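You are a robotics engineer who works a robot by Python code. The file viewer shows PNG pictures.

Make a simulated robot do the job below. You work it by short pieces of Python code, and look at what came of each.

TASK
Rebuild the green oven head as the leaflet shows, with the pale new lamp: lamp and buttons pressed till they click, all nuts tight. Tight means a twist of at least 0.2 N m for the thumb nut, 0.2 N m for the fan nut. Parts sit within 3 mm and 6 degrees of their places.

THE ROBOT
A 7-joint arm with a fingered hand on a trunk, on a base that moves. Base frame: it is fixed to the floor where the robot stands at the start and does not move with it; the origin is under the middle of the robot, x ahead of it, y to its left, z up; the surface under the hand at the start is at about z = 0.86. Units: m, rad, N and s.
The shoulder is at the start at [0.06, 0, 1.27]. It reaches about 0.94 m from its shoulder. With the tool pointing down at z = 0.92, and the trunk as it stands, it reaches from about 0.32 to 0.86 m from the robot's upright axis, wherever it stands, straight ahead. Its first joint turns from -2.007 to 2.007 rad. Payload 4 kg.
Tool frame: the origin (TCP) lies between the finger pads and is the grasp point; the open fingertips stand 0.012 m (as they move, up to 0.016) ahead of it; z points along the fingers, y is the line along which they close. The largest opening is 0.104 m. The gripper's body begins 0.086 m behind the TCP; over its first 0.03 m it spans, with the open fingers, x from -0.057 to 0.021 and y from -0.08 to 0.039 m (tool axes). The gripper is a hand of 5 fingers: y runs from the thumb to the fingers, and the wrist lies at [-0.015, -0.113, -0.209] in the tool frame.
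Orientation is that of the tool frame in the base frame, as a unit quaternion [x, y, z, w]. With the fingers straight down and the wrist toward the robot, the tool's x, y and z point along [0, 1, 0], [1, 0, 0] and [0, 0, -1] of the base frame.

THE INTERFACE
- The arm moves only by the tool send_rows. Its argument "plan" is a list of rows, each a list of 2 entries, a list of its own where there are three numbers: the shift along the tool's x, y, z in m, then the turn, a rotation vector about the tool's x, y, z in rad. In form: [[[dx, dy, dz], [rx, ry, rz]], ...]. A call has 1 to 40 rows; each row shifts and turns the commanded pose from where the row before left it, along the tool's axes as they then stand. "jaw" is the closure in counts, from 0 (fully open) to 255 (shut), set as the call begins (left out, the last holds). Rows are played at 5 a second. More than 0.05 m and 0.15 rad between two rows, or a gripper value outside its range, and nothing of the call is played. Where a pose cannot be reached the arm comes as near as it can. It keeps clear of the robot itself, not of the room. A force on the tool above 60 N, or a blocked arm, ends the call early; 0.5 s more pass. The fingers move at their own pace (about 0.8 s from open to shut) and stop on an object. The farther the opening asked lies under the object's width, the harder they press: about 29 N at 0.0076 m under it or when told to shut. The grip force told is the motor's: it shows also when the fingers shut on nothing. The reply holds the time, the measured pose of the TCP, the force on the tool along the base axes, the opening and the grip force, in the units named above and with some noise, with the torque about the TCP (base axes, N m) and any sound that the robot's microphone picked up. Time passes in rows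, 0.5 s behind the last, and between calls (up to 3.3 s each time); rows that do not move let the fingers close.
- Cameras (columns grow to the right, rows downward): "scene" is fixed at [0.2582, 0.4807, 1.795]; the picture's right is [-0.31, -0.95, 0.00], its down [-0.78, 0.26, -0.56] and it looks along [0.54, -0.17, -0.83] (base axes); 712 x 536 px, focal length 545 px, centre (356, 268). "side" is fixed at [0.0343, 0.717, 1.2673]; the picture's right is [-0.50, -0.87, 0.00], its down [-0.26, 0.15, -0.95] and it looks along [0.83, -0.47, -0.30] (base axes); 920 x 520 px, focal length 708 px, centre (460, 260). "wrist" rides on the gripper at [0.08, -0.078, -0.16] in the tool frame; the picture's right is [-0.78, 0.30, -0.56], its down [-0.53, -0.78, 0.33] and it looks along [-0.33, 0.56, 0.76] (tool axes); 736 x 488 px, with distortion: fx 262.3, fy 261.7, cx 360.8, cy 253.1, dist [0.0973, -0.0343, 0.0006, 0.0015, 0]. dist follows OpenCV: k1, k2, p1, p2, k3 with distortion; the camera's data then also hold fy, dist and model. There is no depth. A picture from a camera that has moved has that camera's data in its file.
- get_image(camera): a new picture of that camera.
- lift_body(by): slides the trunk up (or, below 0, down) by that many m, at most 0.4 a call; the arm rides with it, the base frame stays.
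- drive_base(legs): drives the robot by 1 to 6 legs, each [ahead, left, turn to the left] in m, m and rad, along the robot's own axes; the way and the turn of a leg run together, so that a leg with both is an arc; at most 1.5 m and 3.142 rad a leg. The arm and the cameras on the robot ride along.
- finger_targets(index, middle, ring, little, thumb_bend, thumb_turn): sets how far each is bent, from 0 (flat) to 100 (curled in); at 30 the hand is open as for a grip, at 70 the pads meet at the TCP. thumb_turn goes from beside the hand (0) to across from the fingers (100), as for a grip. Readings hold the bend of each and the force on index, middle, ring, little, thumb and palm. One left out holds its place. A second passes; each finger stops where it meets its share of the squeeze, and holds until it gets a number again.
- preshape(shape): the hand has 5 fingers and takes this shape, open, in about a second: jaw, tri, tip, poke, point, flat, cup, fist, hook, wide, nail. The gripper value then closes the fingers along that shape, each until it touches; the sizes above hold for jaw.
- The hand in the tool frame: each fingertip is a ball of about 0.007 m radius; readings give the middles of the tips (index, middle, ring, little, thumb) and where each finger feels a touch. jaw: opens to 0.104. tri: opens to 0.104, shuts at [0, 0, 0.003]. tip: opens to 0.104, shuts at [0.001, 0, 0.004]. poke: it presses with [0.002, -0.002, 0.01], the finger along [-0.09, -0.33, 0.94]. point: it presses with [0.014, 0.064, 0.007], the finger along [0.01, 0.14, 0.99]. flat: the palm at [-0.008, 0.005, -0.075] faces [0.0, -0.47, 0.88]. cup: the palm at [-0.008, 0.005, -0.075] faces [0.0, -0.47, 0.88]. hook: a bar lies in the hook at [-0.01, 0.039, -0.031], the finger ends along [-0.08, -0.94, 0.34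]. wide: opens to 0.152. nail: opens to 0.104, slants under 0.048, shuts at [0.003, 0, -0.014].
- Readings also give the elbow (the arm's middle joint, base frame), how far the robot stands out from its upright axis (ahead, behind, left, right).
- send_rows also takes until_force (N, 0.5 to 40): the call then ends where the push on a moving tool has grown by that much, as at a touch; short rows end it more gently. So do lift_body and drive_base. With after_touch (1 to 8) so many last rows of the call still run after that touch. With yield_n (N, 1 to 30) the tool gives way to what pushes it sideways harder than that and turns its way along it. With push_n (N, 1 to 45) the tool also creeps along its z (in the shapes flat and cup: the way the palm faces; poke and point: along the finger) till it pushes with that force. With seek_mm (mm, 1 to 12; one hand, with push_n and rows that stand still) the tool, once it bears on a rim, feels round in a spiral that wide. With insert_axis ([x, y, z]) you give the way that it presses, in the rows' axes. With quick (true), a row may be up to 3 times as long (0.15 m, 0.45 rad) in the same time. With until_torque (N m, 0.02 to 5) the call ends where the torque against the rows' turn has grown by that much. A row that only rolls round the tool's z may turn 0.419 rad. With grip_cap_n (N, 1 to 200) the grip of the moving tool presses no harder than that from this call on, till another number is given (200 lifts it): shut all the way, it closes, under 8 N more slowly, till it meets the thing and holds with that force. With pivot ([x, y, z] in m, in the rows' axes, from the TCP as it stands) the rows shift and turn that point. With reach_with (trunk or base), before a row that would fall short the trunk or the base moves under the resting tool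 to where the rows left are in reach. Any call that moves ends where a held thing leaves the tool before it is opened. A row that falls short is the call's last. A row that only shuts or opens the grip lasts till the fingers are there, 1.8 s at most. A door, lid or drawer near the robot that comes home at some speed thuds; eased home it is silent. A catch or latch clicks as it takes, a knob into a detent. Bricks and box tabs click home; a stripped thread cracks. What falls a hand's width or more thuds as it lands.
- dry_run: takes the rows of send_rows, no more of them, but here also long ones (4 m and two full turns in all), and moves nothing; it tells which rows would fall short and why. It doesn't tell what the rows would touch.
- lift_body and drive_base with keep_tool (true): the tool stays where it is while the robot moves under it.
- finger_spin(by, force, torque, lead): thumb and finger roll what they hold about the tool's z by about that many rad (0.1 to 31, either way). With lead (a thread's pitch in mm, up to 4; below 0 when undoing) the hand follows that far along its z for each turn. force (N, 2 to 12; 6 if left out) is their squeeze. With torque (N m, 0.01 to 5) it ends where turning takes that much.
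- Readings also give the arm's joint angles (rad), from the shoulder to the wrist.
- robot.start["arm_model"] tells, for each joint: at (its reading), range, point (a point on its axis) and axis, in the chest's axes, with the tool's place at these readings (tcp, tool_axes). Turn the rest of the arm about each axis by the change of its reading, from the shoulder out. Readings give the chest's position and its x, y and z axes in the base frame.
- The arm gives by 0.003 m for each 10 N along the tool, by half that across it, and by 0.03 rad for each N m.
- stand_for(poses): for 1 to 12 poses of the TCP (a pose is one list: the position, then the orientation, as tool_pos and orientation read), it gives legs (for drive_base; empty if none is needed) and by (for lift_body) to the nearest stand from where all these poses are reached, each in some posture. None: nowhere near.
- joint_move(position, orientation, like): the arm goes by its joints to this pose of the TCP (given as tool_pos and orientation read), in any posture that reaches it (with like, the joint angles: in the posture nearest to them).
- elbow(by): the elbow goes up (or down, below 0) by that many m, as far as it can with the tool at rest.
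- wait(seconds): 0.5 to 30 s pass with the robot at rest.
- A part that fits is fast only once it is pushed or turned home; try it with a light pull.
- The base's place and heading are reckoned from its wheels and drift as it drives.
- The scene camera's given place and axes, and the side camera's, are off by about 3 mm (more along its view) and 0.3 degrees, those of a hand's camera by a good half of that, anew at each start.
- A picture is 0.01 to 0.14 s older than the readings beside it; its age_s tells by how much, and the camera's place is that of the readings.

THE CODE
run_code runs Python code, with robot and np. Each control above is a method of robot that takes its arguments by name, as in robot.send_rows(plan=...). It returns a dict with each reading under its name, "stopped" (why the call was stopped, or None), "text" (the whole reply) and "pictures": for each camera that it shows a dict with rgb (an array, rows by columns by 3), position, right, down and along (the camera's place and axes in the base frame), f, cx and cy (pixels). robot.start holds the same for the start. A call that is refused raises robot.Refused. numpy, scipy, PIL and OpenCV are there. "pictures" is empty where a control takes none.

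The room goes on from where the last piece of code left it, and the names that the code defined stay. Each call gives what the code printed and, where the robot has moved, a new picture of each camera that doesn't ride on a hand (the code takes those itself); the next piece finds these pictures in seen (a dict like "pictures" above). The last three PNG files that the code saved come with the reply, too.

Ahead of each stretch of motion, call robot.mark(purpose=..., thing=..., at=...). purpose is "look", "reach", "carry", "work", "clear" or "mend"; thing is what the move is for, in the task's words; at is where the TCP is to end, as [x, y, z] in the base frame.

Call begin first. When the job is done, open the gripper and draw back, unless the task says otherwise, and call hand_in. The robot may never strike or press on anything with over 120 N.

Request:
begin()

```text
The code runs in /workdir/runs/start0.
time: 0.0
tool_pos: [0.4645, 0.1242, 1.1528]
orientation: [0.707, 0.707, -0.001, 0.0]
ft_force: [0.0, 0.8, 0.1]
wrist_torque: [-0.04, -0.01, 0.0]
grip_width: 0.1036
finger_force: 0.0
shape: jaw
bend: [30.0, 30.0, 30.0, 30.0, 30.0, 97.0]
finger forces: [0.0, 0.1, 0.0, 0.0, 0.0, 0.0]
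fingertips: [[0.0056, 0.0572, 0.003], [-0.011, 0.0585, 0.0039], [-0.0285, 0.0586, -0.0003], [-0.0433, 0.0575, -0.0191], [0.0005, -0.0583, 0.0021]]
joint angles: [-0.539, 0.192, -0.195, 2.182, -0.845, 0.236, 1.134]
elbow: [0.1184, 0.0326, 1.616]
trunk travel left (down, up): [-0.85, 0.14]
robot x, y, heading: [-0.0025, -0.0011, -0.004]
stands out: [0.54, 0.276, 0.276, 0.276]
chest position: [0.0019, 0.0002, 1.2693]
chest axes: [[1.0, 0.0, -0.0009], [0.0, 1.0, -0.001], [0.0009, 0.001, 1.0]]
at 0 s; pictures: scene, side
```

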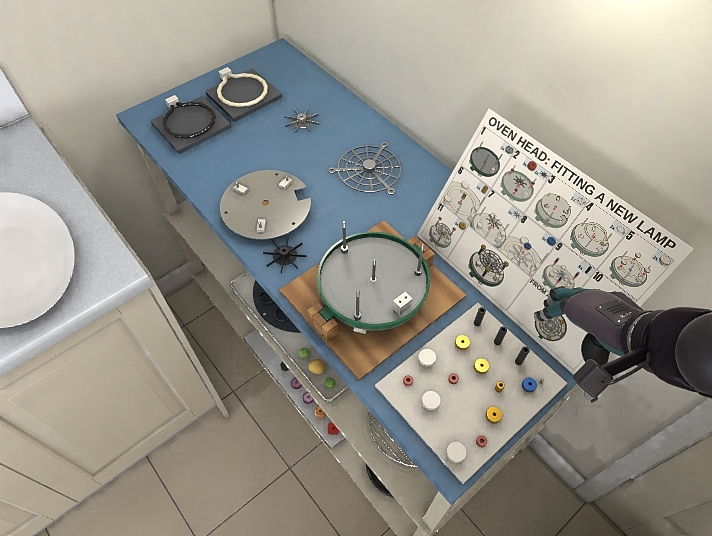

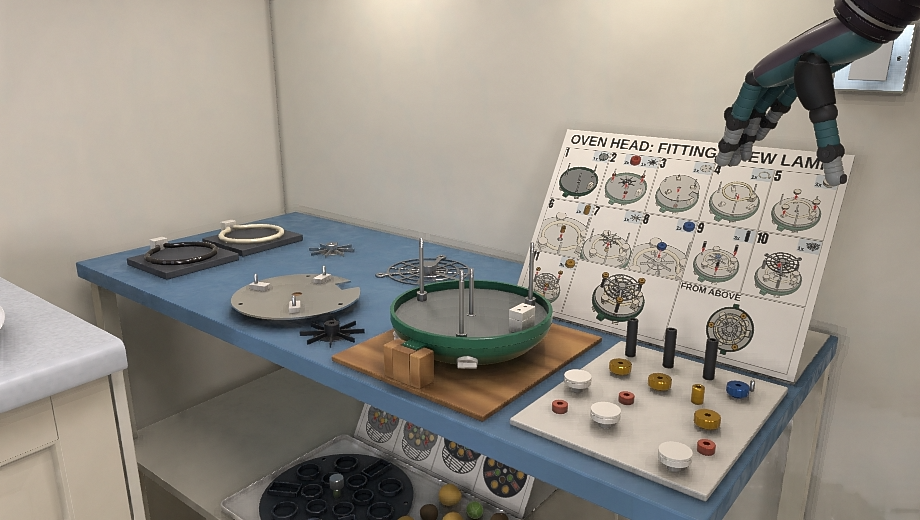

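```python
import numpy as np, cv2, os, json
from PIL import Image
print(os.getcwd())
print(robot.start.keys())
print(robot.start['arm_model'])
P={}
for c in ['scene','side','wrist']:
    r=robot.get_image(camera=c)
    p=r['pictures'][c]
    P[c]=p
    print(c,{k:v for k,v in p.items() if k!='rgb'})
    Image.fromarray(p['rgb']).save(f'{c}0.png')
print(r['text'])
def crop(img,x0,y0,x1,y1,s,name):
    c=cv2.resize(img[y0:y1,x0:x1],None,fx=s,fy=s,interpolation=cv2.INTER_CUBIC)
    Image.fromarray(c).save(name)
crop(P['side']['rgb'],510,115,870,390,4,'a.png')
crop(P['scene']['rgb'],410,100,700,370,4,'b.png')
Image.fromarray(P['wrist']['rgb']).resize((1472,976),Image.BICUBIC).save('c.png')
```

```text
/workdir/runs/start0
dict_keys(['stopped', 'text', 'time', 'tool_pos', 'orientation', 'ft_force', 'wrist_torque', 'grip_width', 'finger_force', 'shape', 'bend', 'finger forces', 'fingertips', 'joint angles', 'elbow', 'trunk travel left (down, up)', 'robot x, y, heading', 'stands out', 'chest position', 'chest axes', 'pictures', 'arm_model'])
{'at': [-0.54018, 0.19234, -0.19583, 2.18253, -0.84561, 0.23614, 1.13516], 'range': [[-1.95477, 1.95477], [-0.31416, 2.70526], [-2.56563, 2.56563], [0.03491, 2.6529], [-2.86234, 2.86234], [-2.00713, 2.00713], [-3.00197, 3.00197]], 'point': [[0.059, -0.0012, -0.0998], [0.0589, -0.0013, 0.0002], [0.076, 0.0089, 0.1033], [0.116, 0.0328, 0.3438], [0.1904, 0.0566, 0.2636], [0.3485, 0.1073, 0.0931], [0.3907, 0.1074, 0.0372]], 'axis': [[0.0009, 0.001, -1.0], [-0.5142, 0.8576, 0.0004], [0.1631, 0.0973, 0.9818], [-0.3405, 0.9395, -0.0366], [0.6644, 0.213, -0.7164], [-0.7237, 0.4224, -0.5457], [0.6024, 0.001, -0.7982]], 'slides': [False, False, False, False, False, False, False], 'tcp': [0.4621, 0.1226, -0.1161], 'tool_axes': [[-0.0002, 1.0, 0.001],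 [1.0, 0.0002, 0.0007], [0.0007, 0.001, -1.0]]}
scene {'position': array([0.2582, 0.4807, 1.795 ]), 'right': array([-0.3097, -0.9508,  0.    ]), 'down': array([-0.7847,  0.2556, -0.5647]), 'along': array([ 0.537 , -0.1749, -0.8253]), 'f': 545.1, 'cx': 356.0, 'cy': 268.0, 'age_s': 0.084}
side {'position': array([0.0343, 0.717 , 1.2673]), 'right': array([-0.4979, -0.8672,  0.    ]), 'down': array([-0.2642,  0.1517, -0.9525]), 'along': array([ 0.826 , -0.4742, -0.3047]), 'f': 708.1, 'cx': 460.0, 'cy': 260.0, 'age_s': 0.094}
wrist {'position': array([0.3862, 0.2049, 1.3137]), 'right': array([ 0.298 , -0.7754,  0.5567]), 'down': array([-0.7765, -0.5361, -0.331 ]), 'along': array([ 0.5552, -0.3337, -0.7619]), 'f': 262.3, 'cx': 360.8, 'cy': 253.1, 'fy': 261.7, 'dist': array([ 0.0973, -0.0343,  0.0006,  0.0015,  0.    ]), 'model': 'radial', 'age_s': 0.095}
taken
at 0 s; pictures: a.png, b.png, c.png
```

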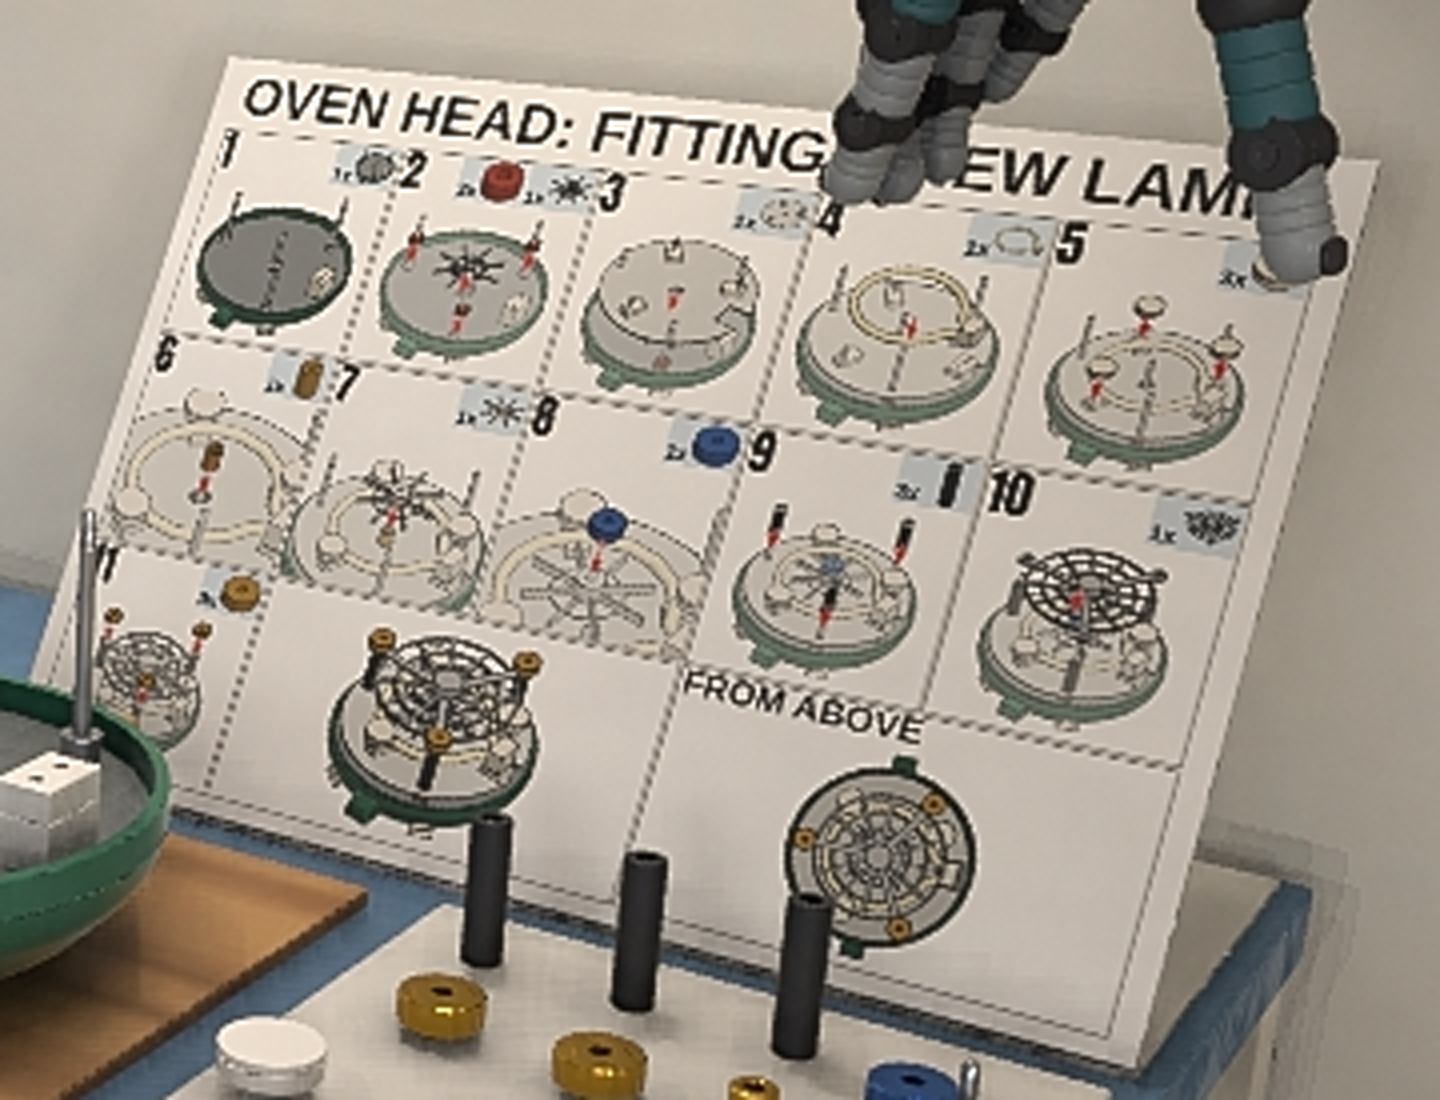

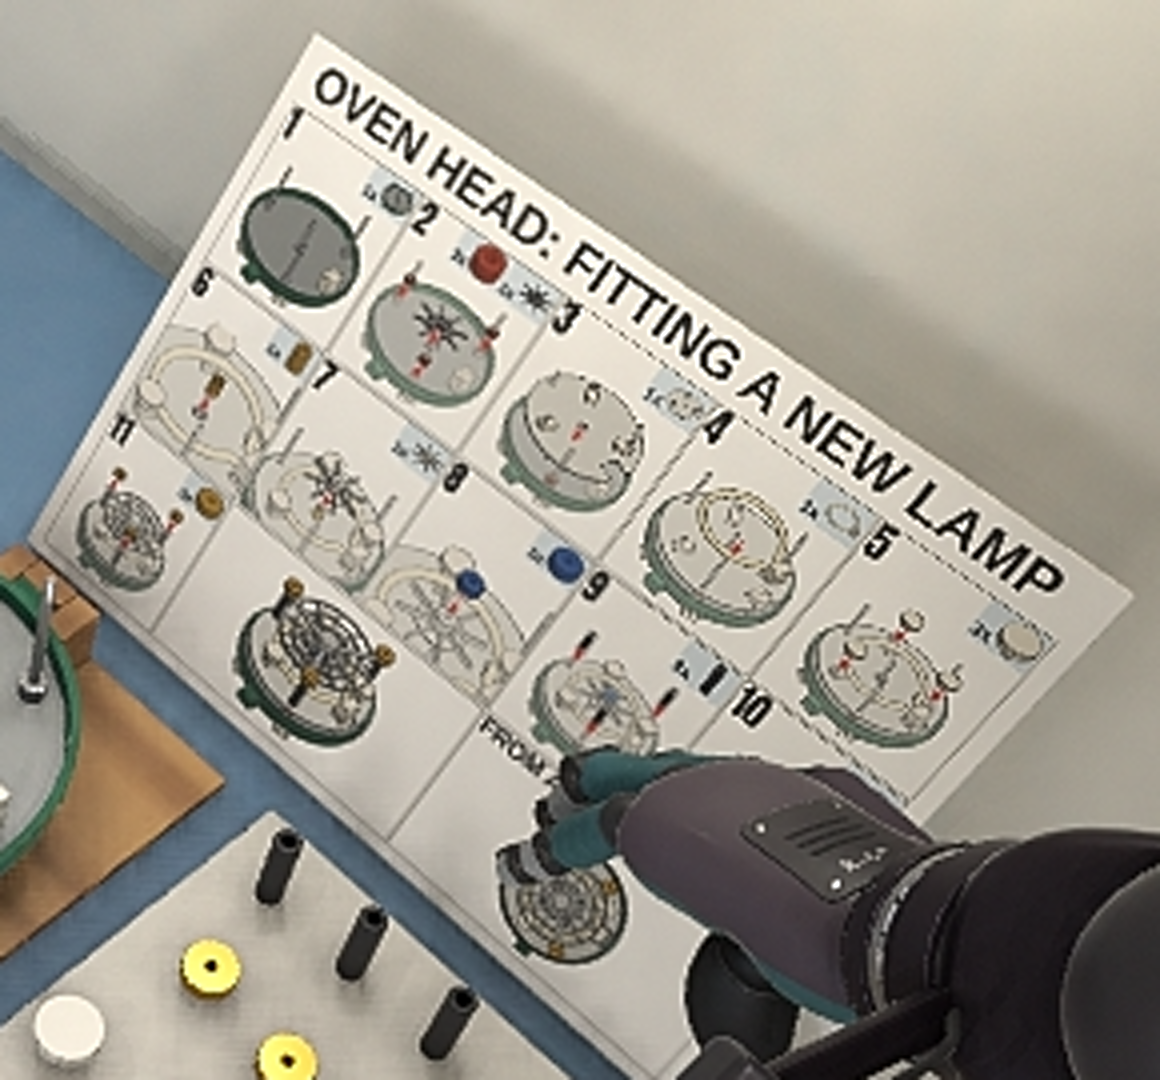

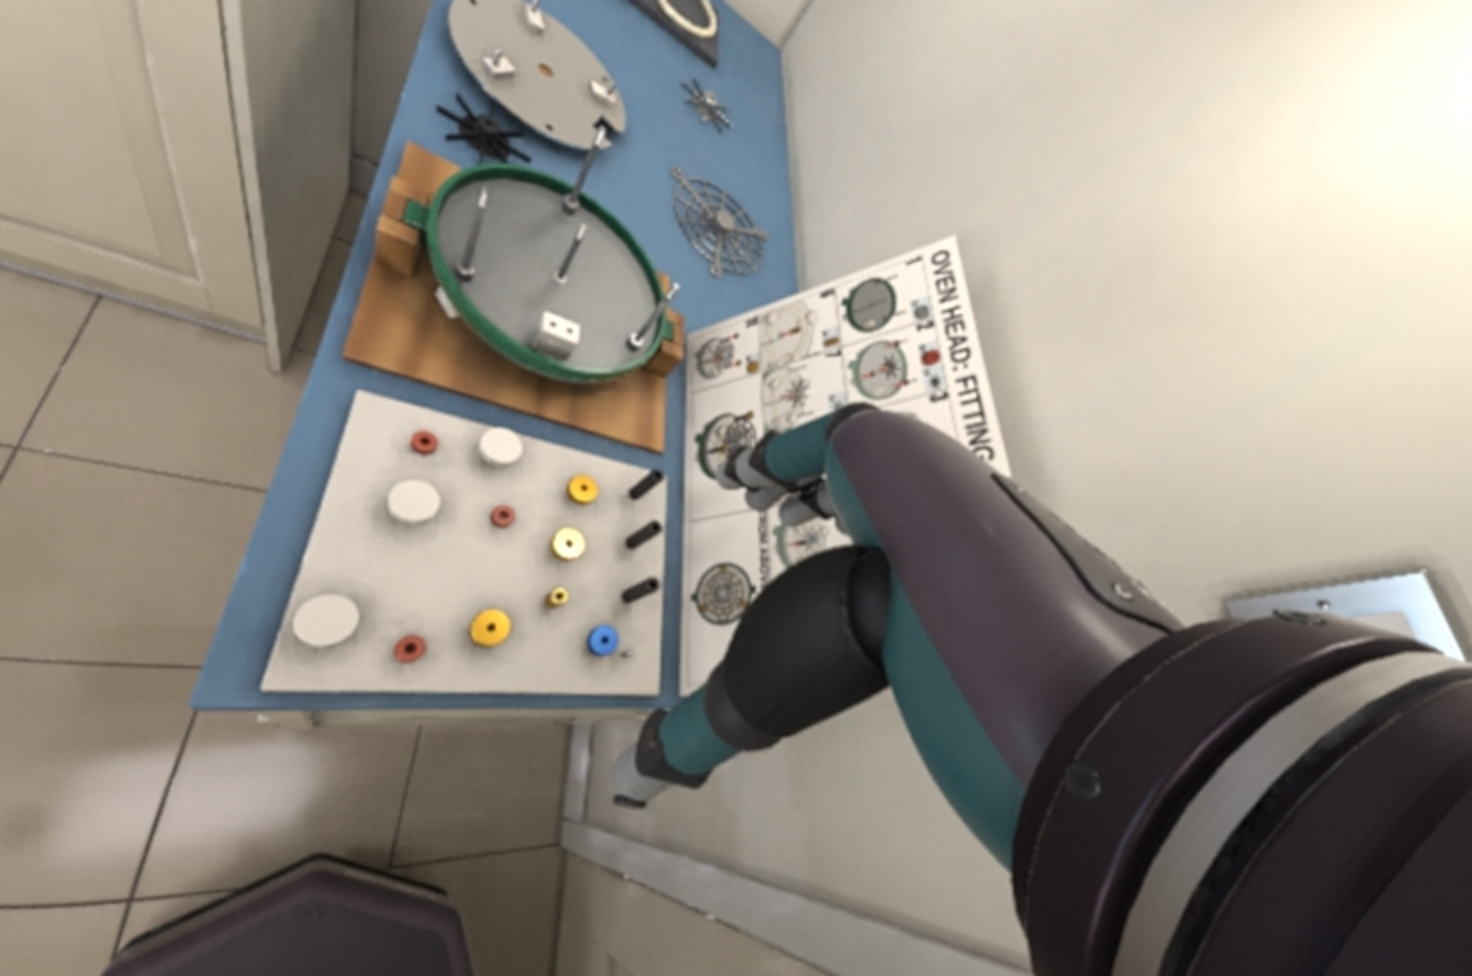

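```python
from scipy.spatial.transform import Rotation as Rot
def grab(c,n=6):
    acc=None
    for i in range(n):
        r=robot.get_image(camera=c); p=r['pictures'][c]
        acc=p['rgb'].astype(np.float32) if acc is None else acc+p['rgb']
    p=dict(p); p['f32']=acc/n; p['rgb']=np.clip(acc/n+0.5,0,255).astype(np.uint8)
    return p
S0={c:grab(c,12) for c in ['scene','side','wrist']}
print(robot.get_image(camera='scene').keys())
def crop(img,x0,y0,x1,y1,s,name,grid=0):
    if isinstance(img,dict): img=img['rgb']
    c=cv2.resize(img[y0:y1,x0:x1],None,fx=s,fy=s,interpolation=cv2.INTER_CUBIC)
    if grid:
        c=c.copy()
        for x in range((x0//grid+1)*grid,x1,grid):
            X=int((x-x0+0.5)*s); cv2.line(c,(X,0),(X,8),(255,0,0),1); cv2.putText(c,str(x),(X-12,20),0,0.4,(255,0,0),1)
        for y in range((y0//grid+1)*grid,y1,grid):
            Y=int((y-y0+0.5)*s); cv2.line(c,(0,Y),(8,Y),(255,0,0),1); cv2.putText(c,str(y),(10,Y+4),0,0.4,(255,0,0),1)
    Image.fromarray(c).save(name)
crop(S0['side'],320,220,620,430,5,'a.png',10)
crop(S0['side'],500,300,800,510,5,'b.png',10)
crop(S0['side'],110,200,490,360,4,'c.png',10)
```

```text
dict_keys(['stopped', 'text', 'taken', 'pictures'])
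at 0 s; pictures: a.png, b.png, c.png
```

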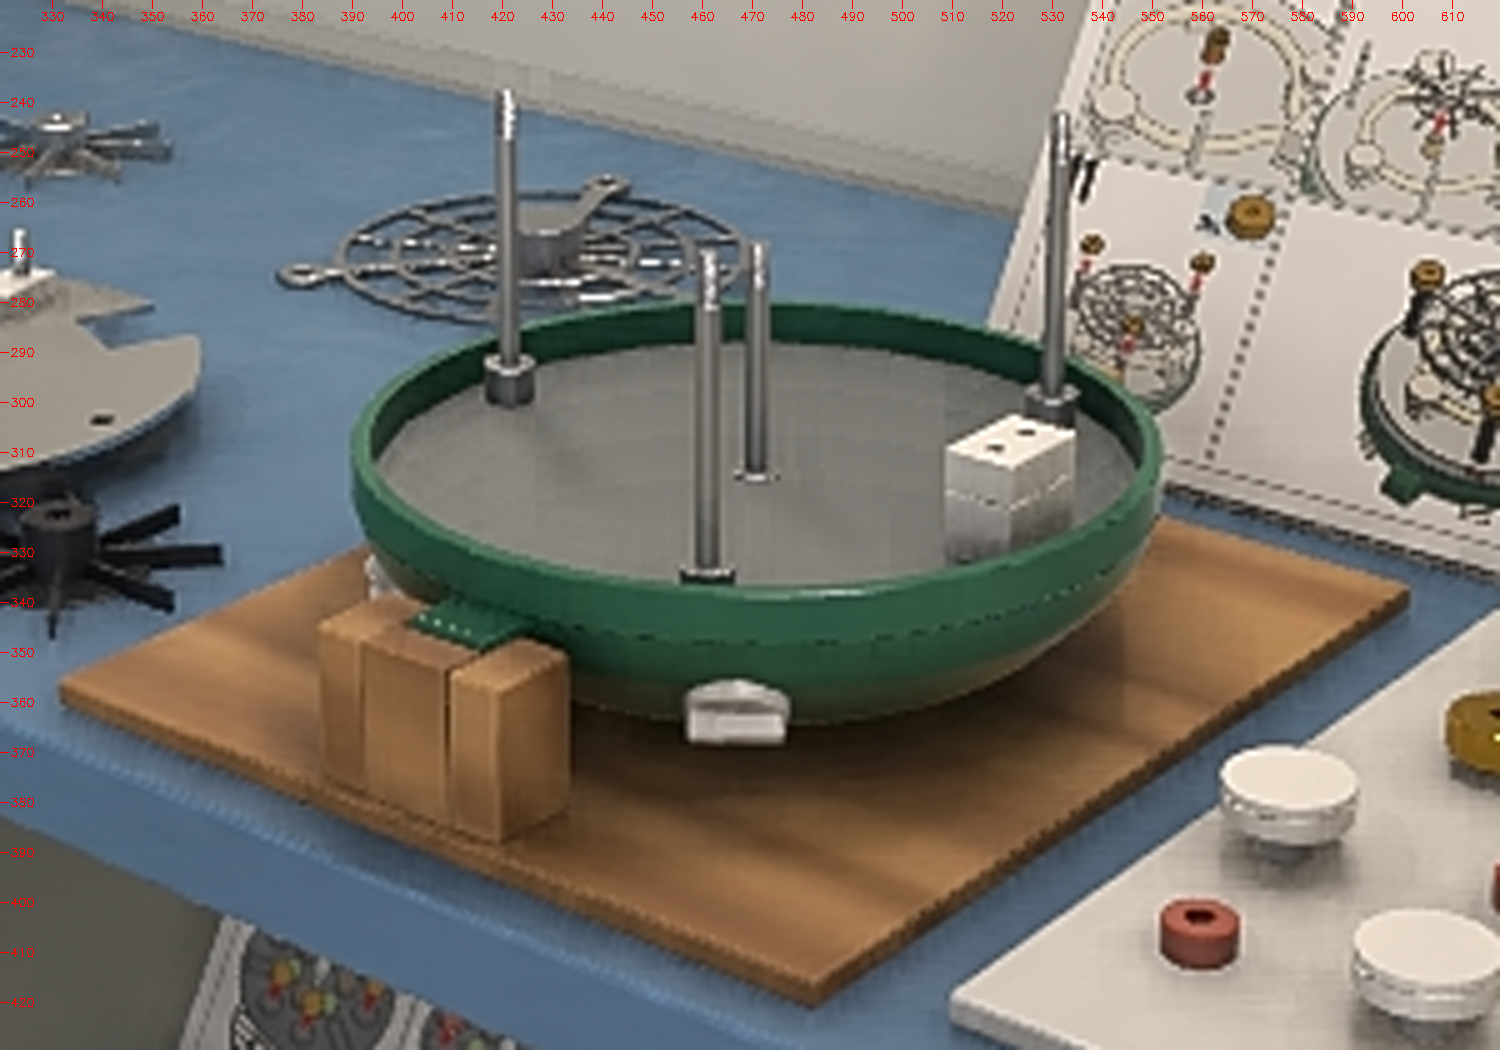

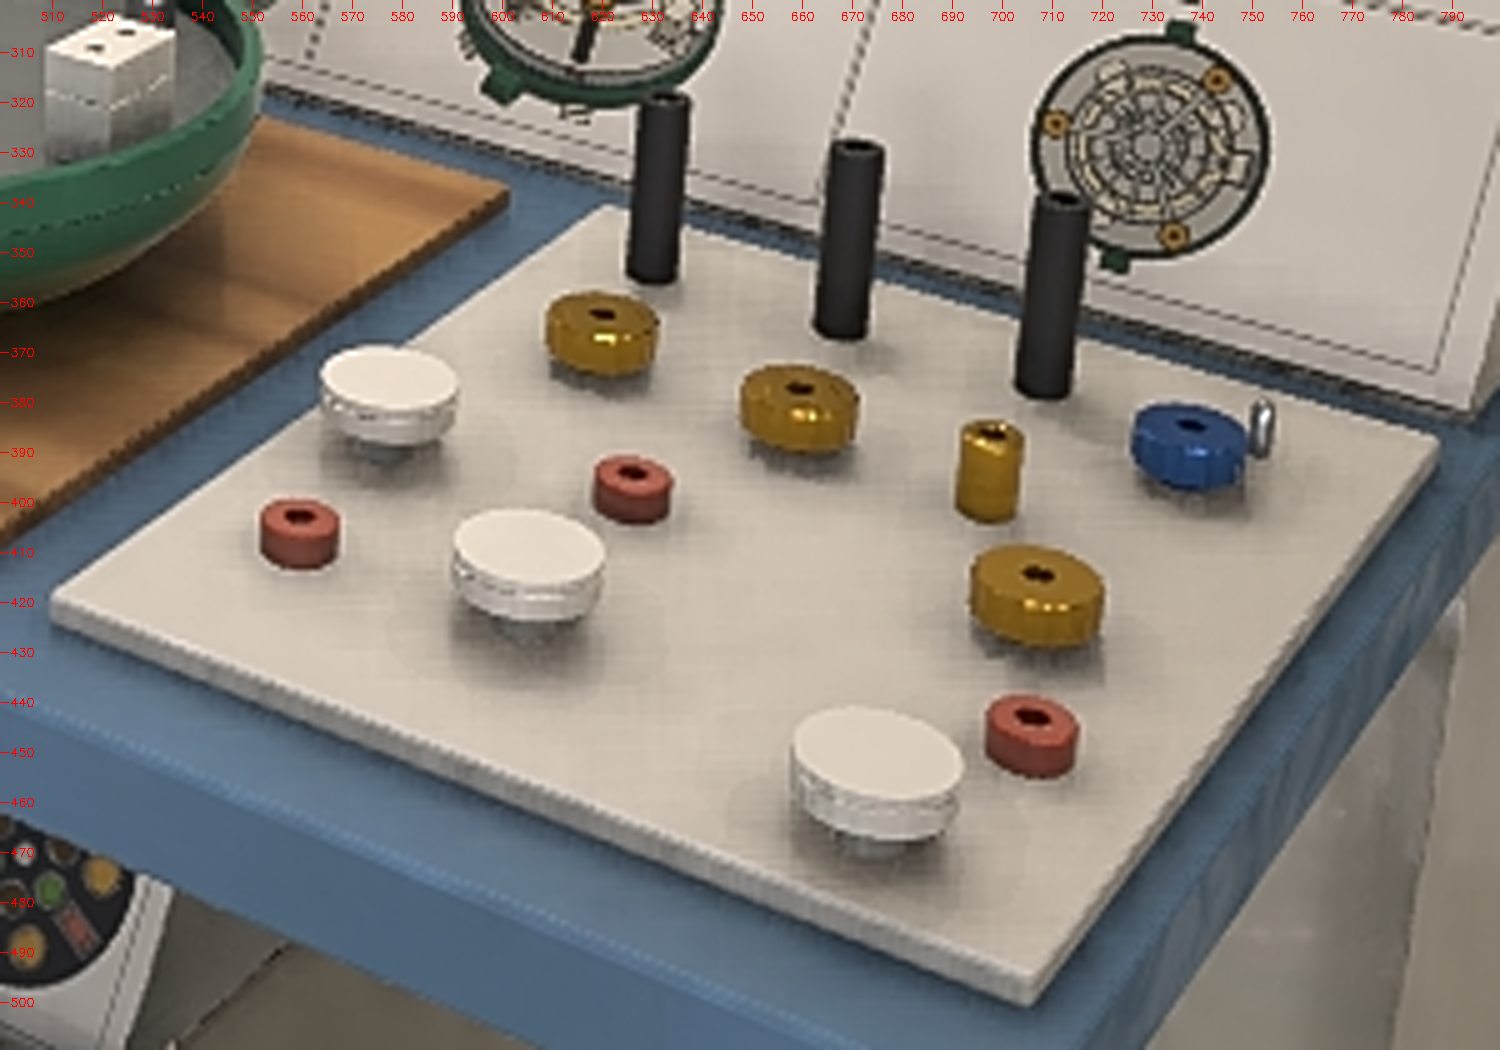

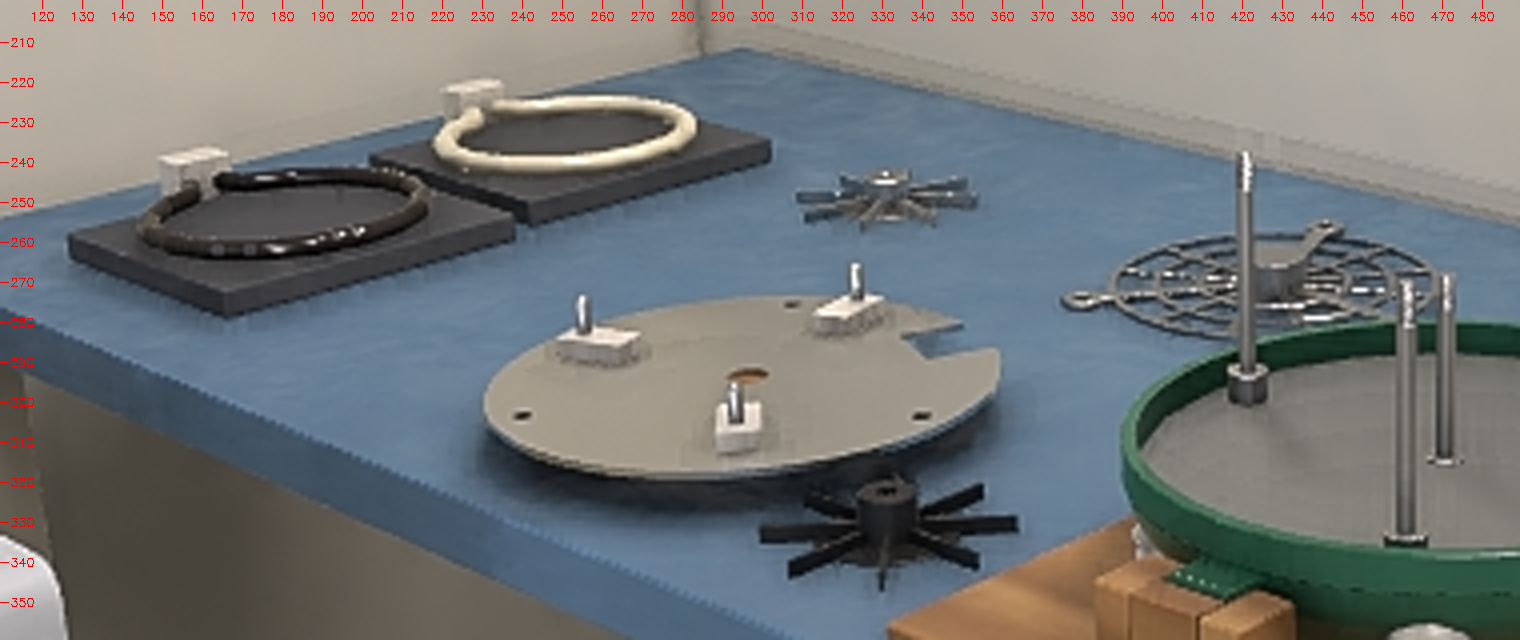

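```python
crop(S0['scene'],270,205,480,385,7,'a.png',10)
crop(S0['scene'],370,295,570,495,6,'b.png',10)
crop(S0['scene'],140,55,420,285,5,'c.png',10)
```

```text
at 0 s; pictures: a.png, b.png, c.png
```

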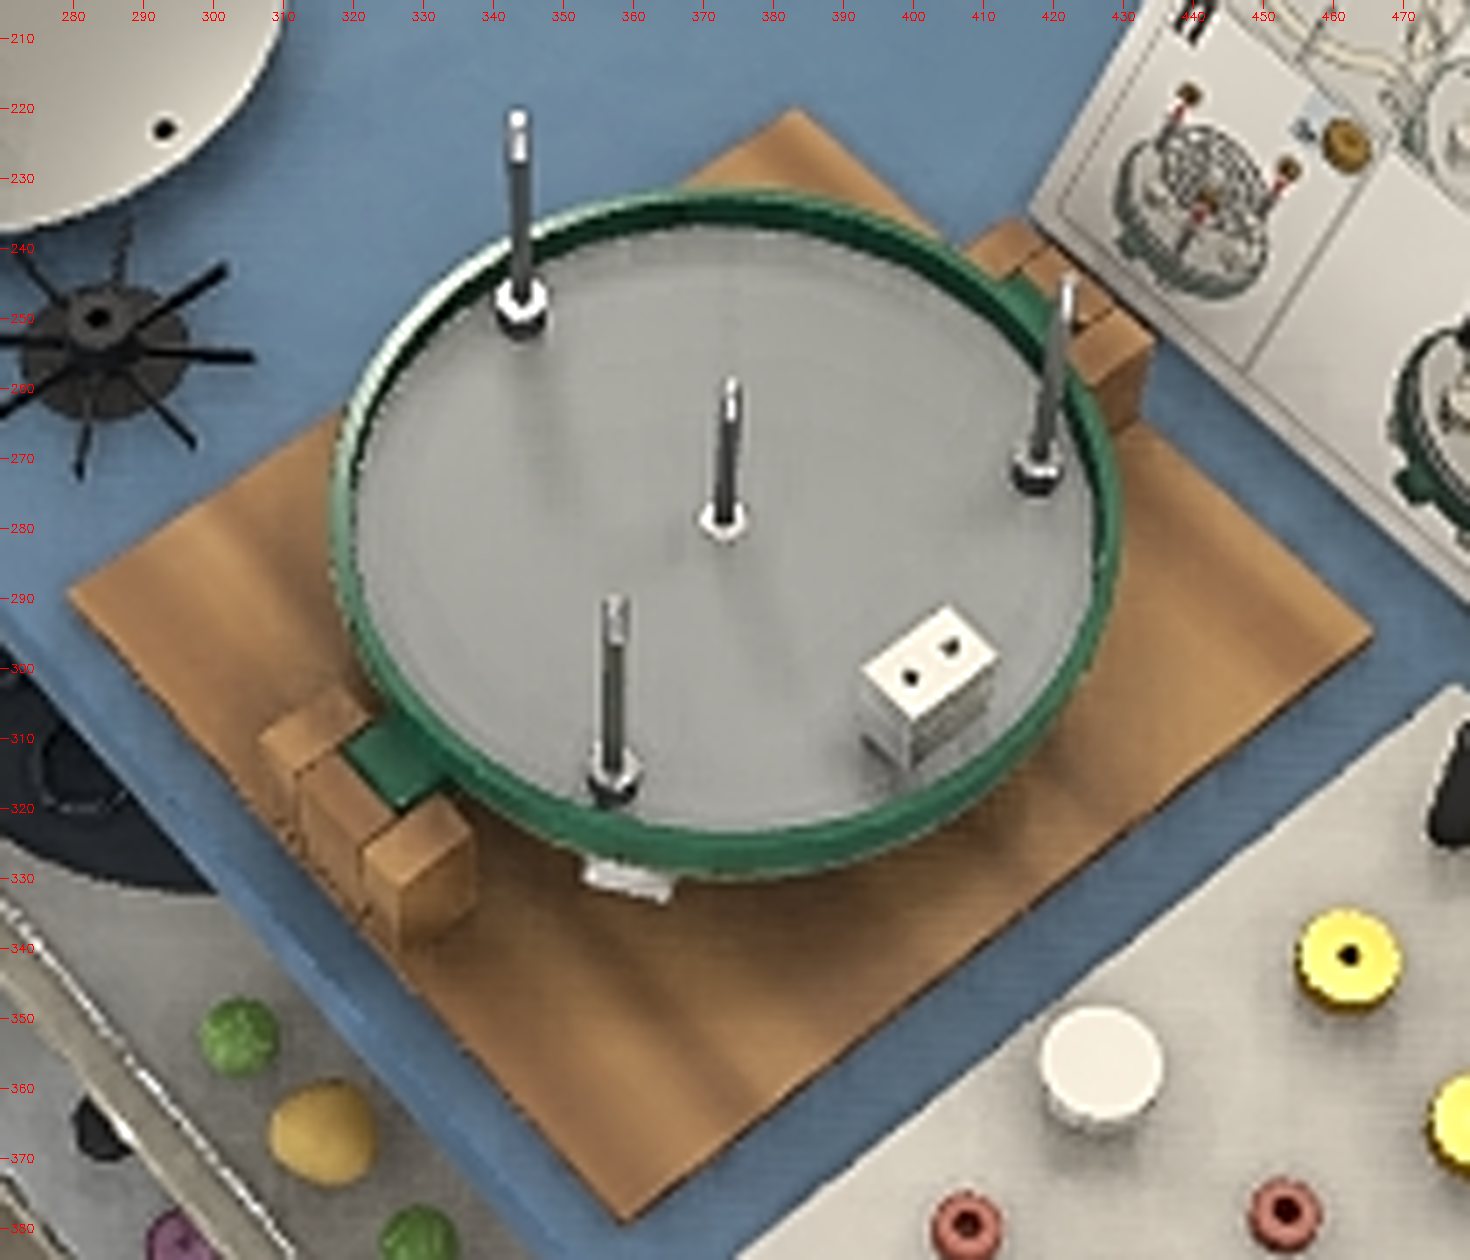

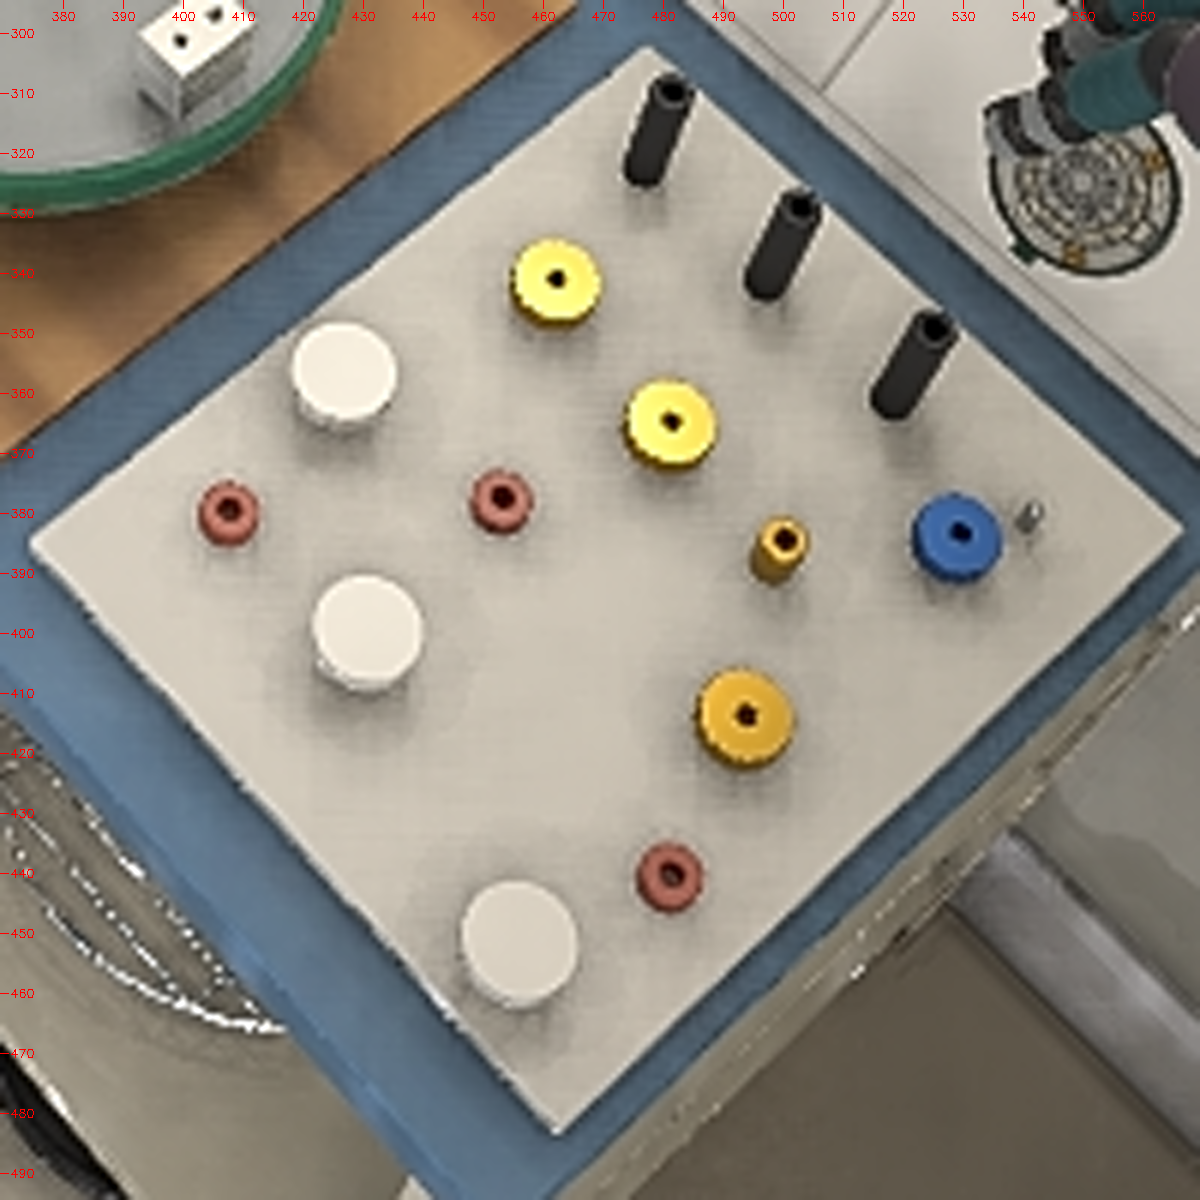

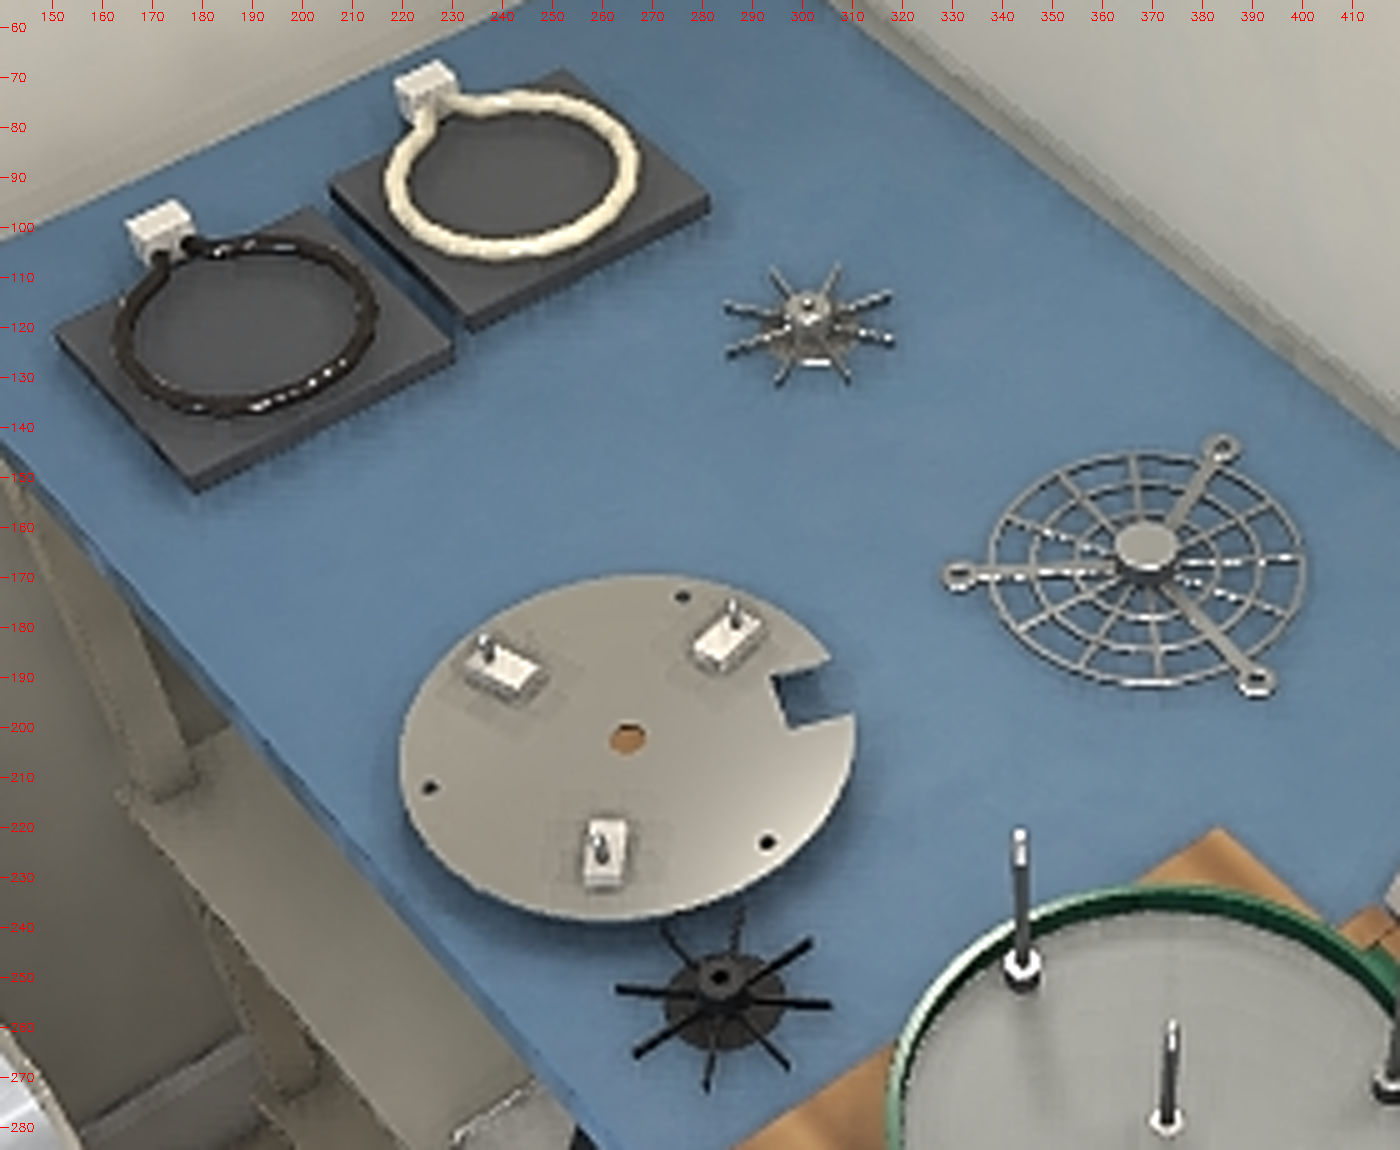

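```python
crop(S0['wrist'],160,60,360,240,7,'a.png',10)
crop(S0['wrist'],120,185,345,355,6,'b.png',10)
crop(S0['wrist'],205,0,405,145,7,'c.png',10)
```

```text
at 0 s; pictures: a.png, b.png, c.png
```

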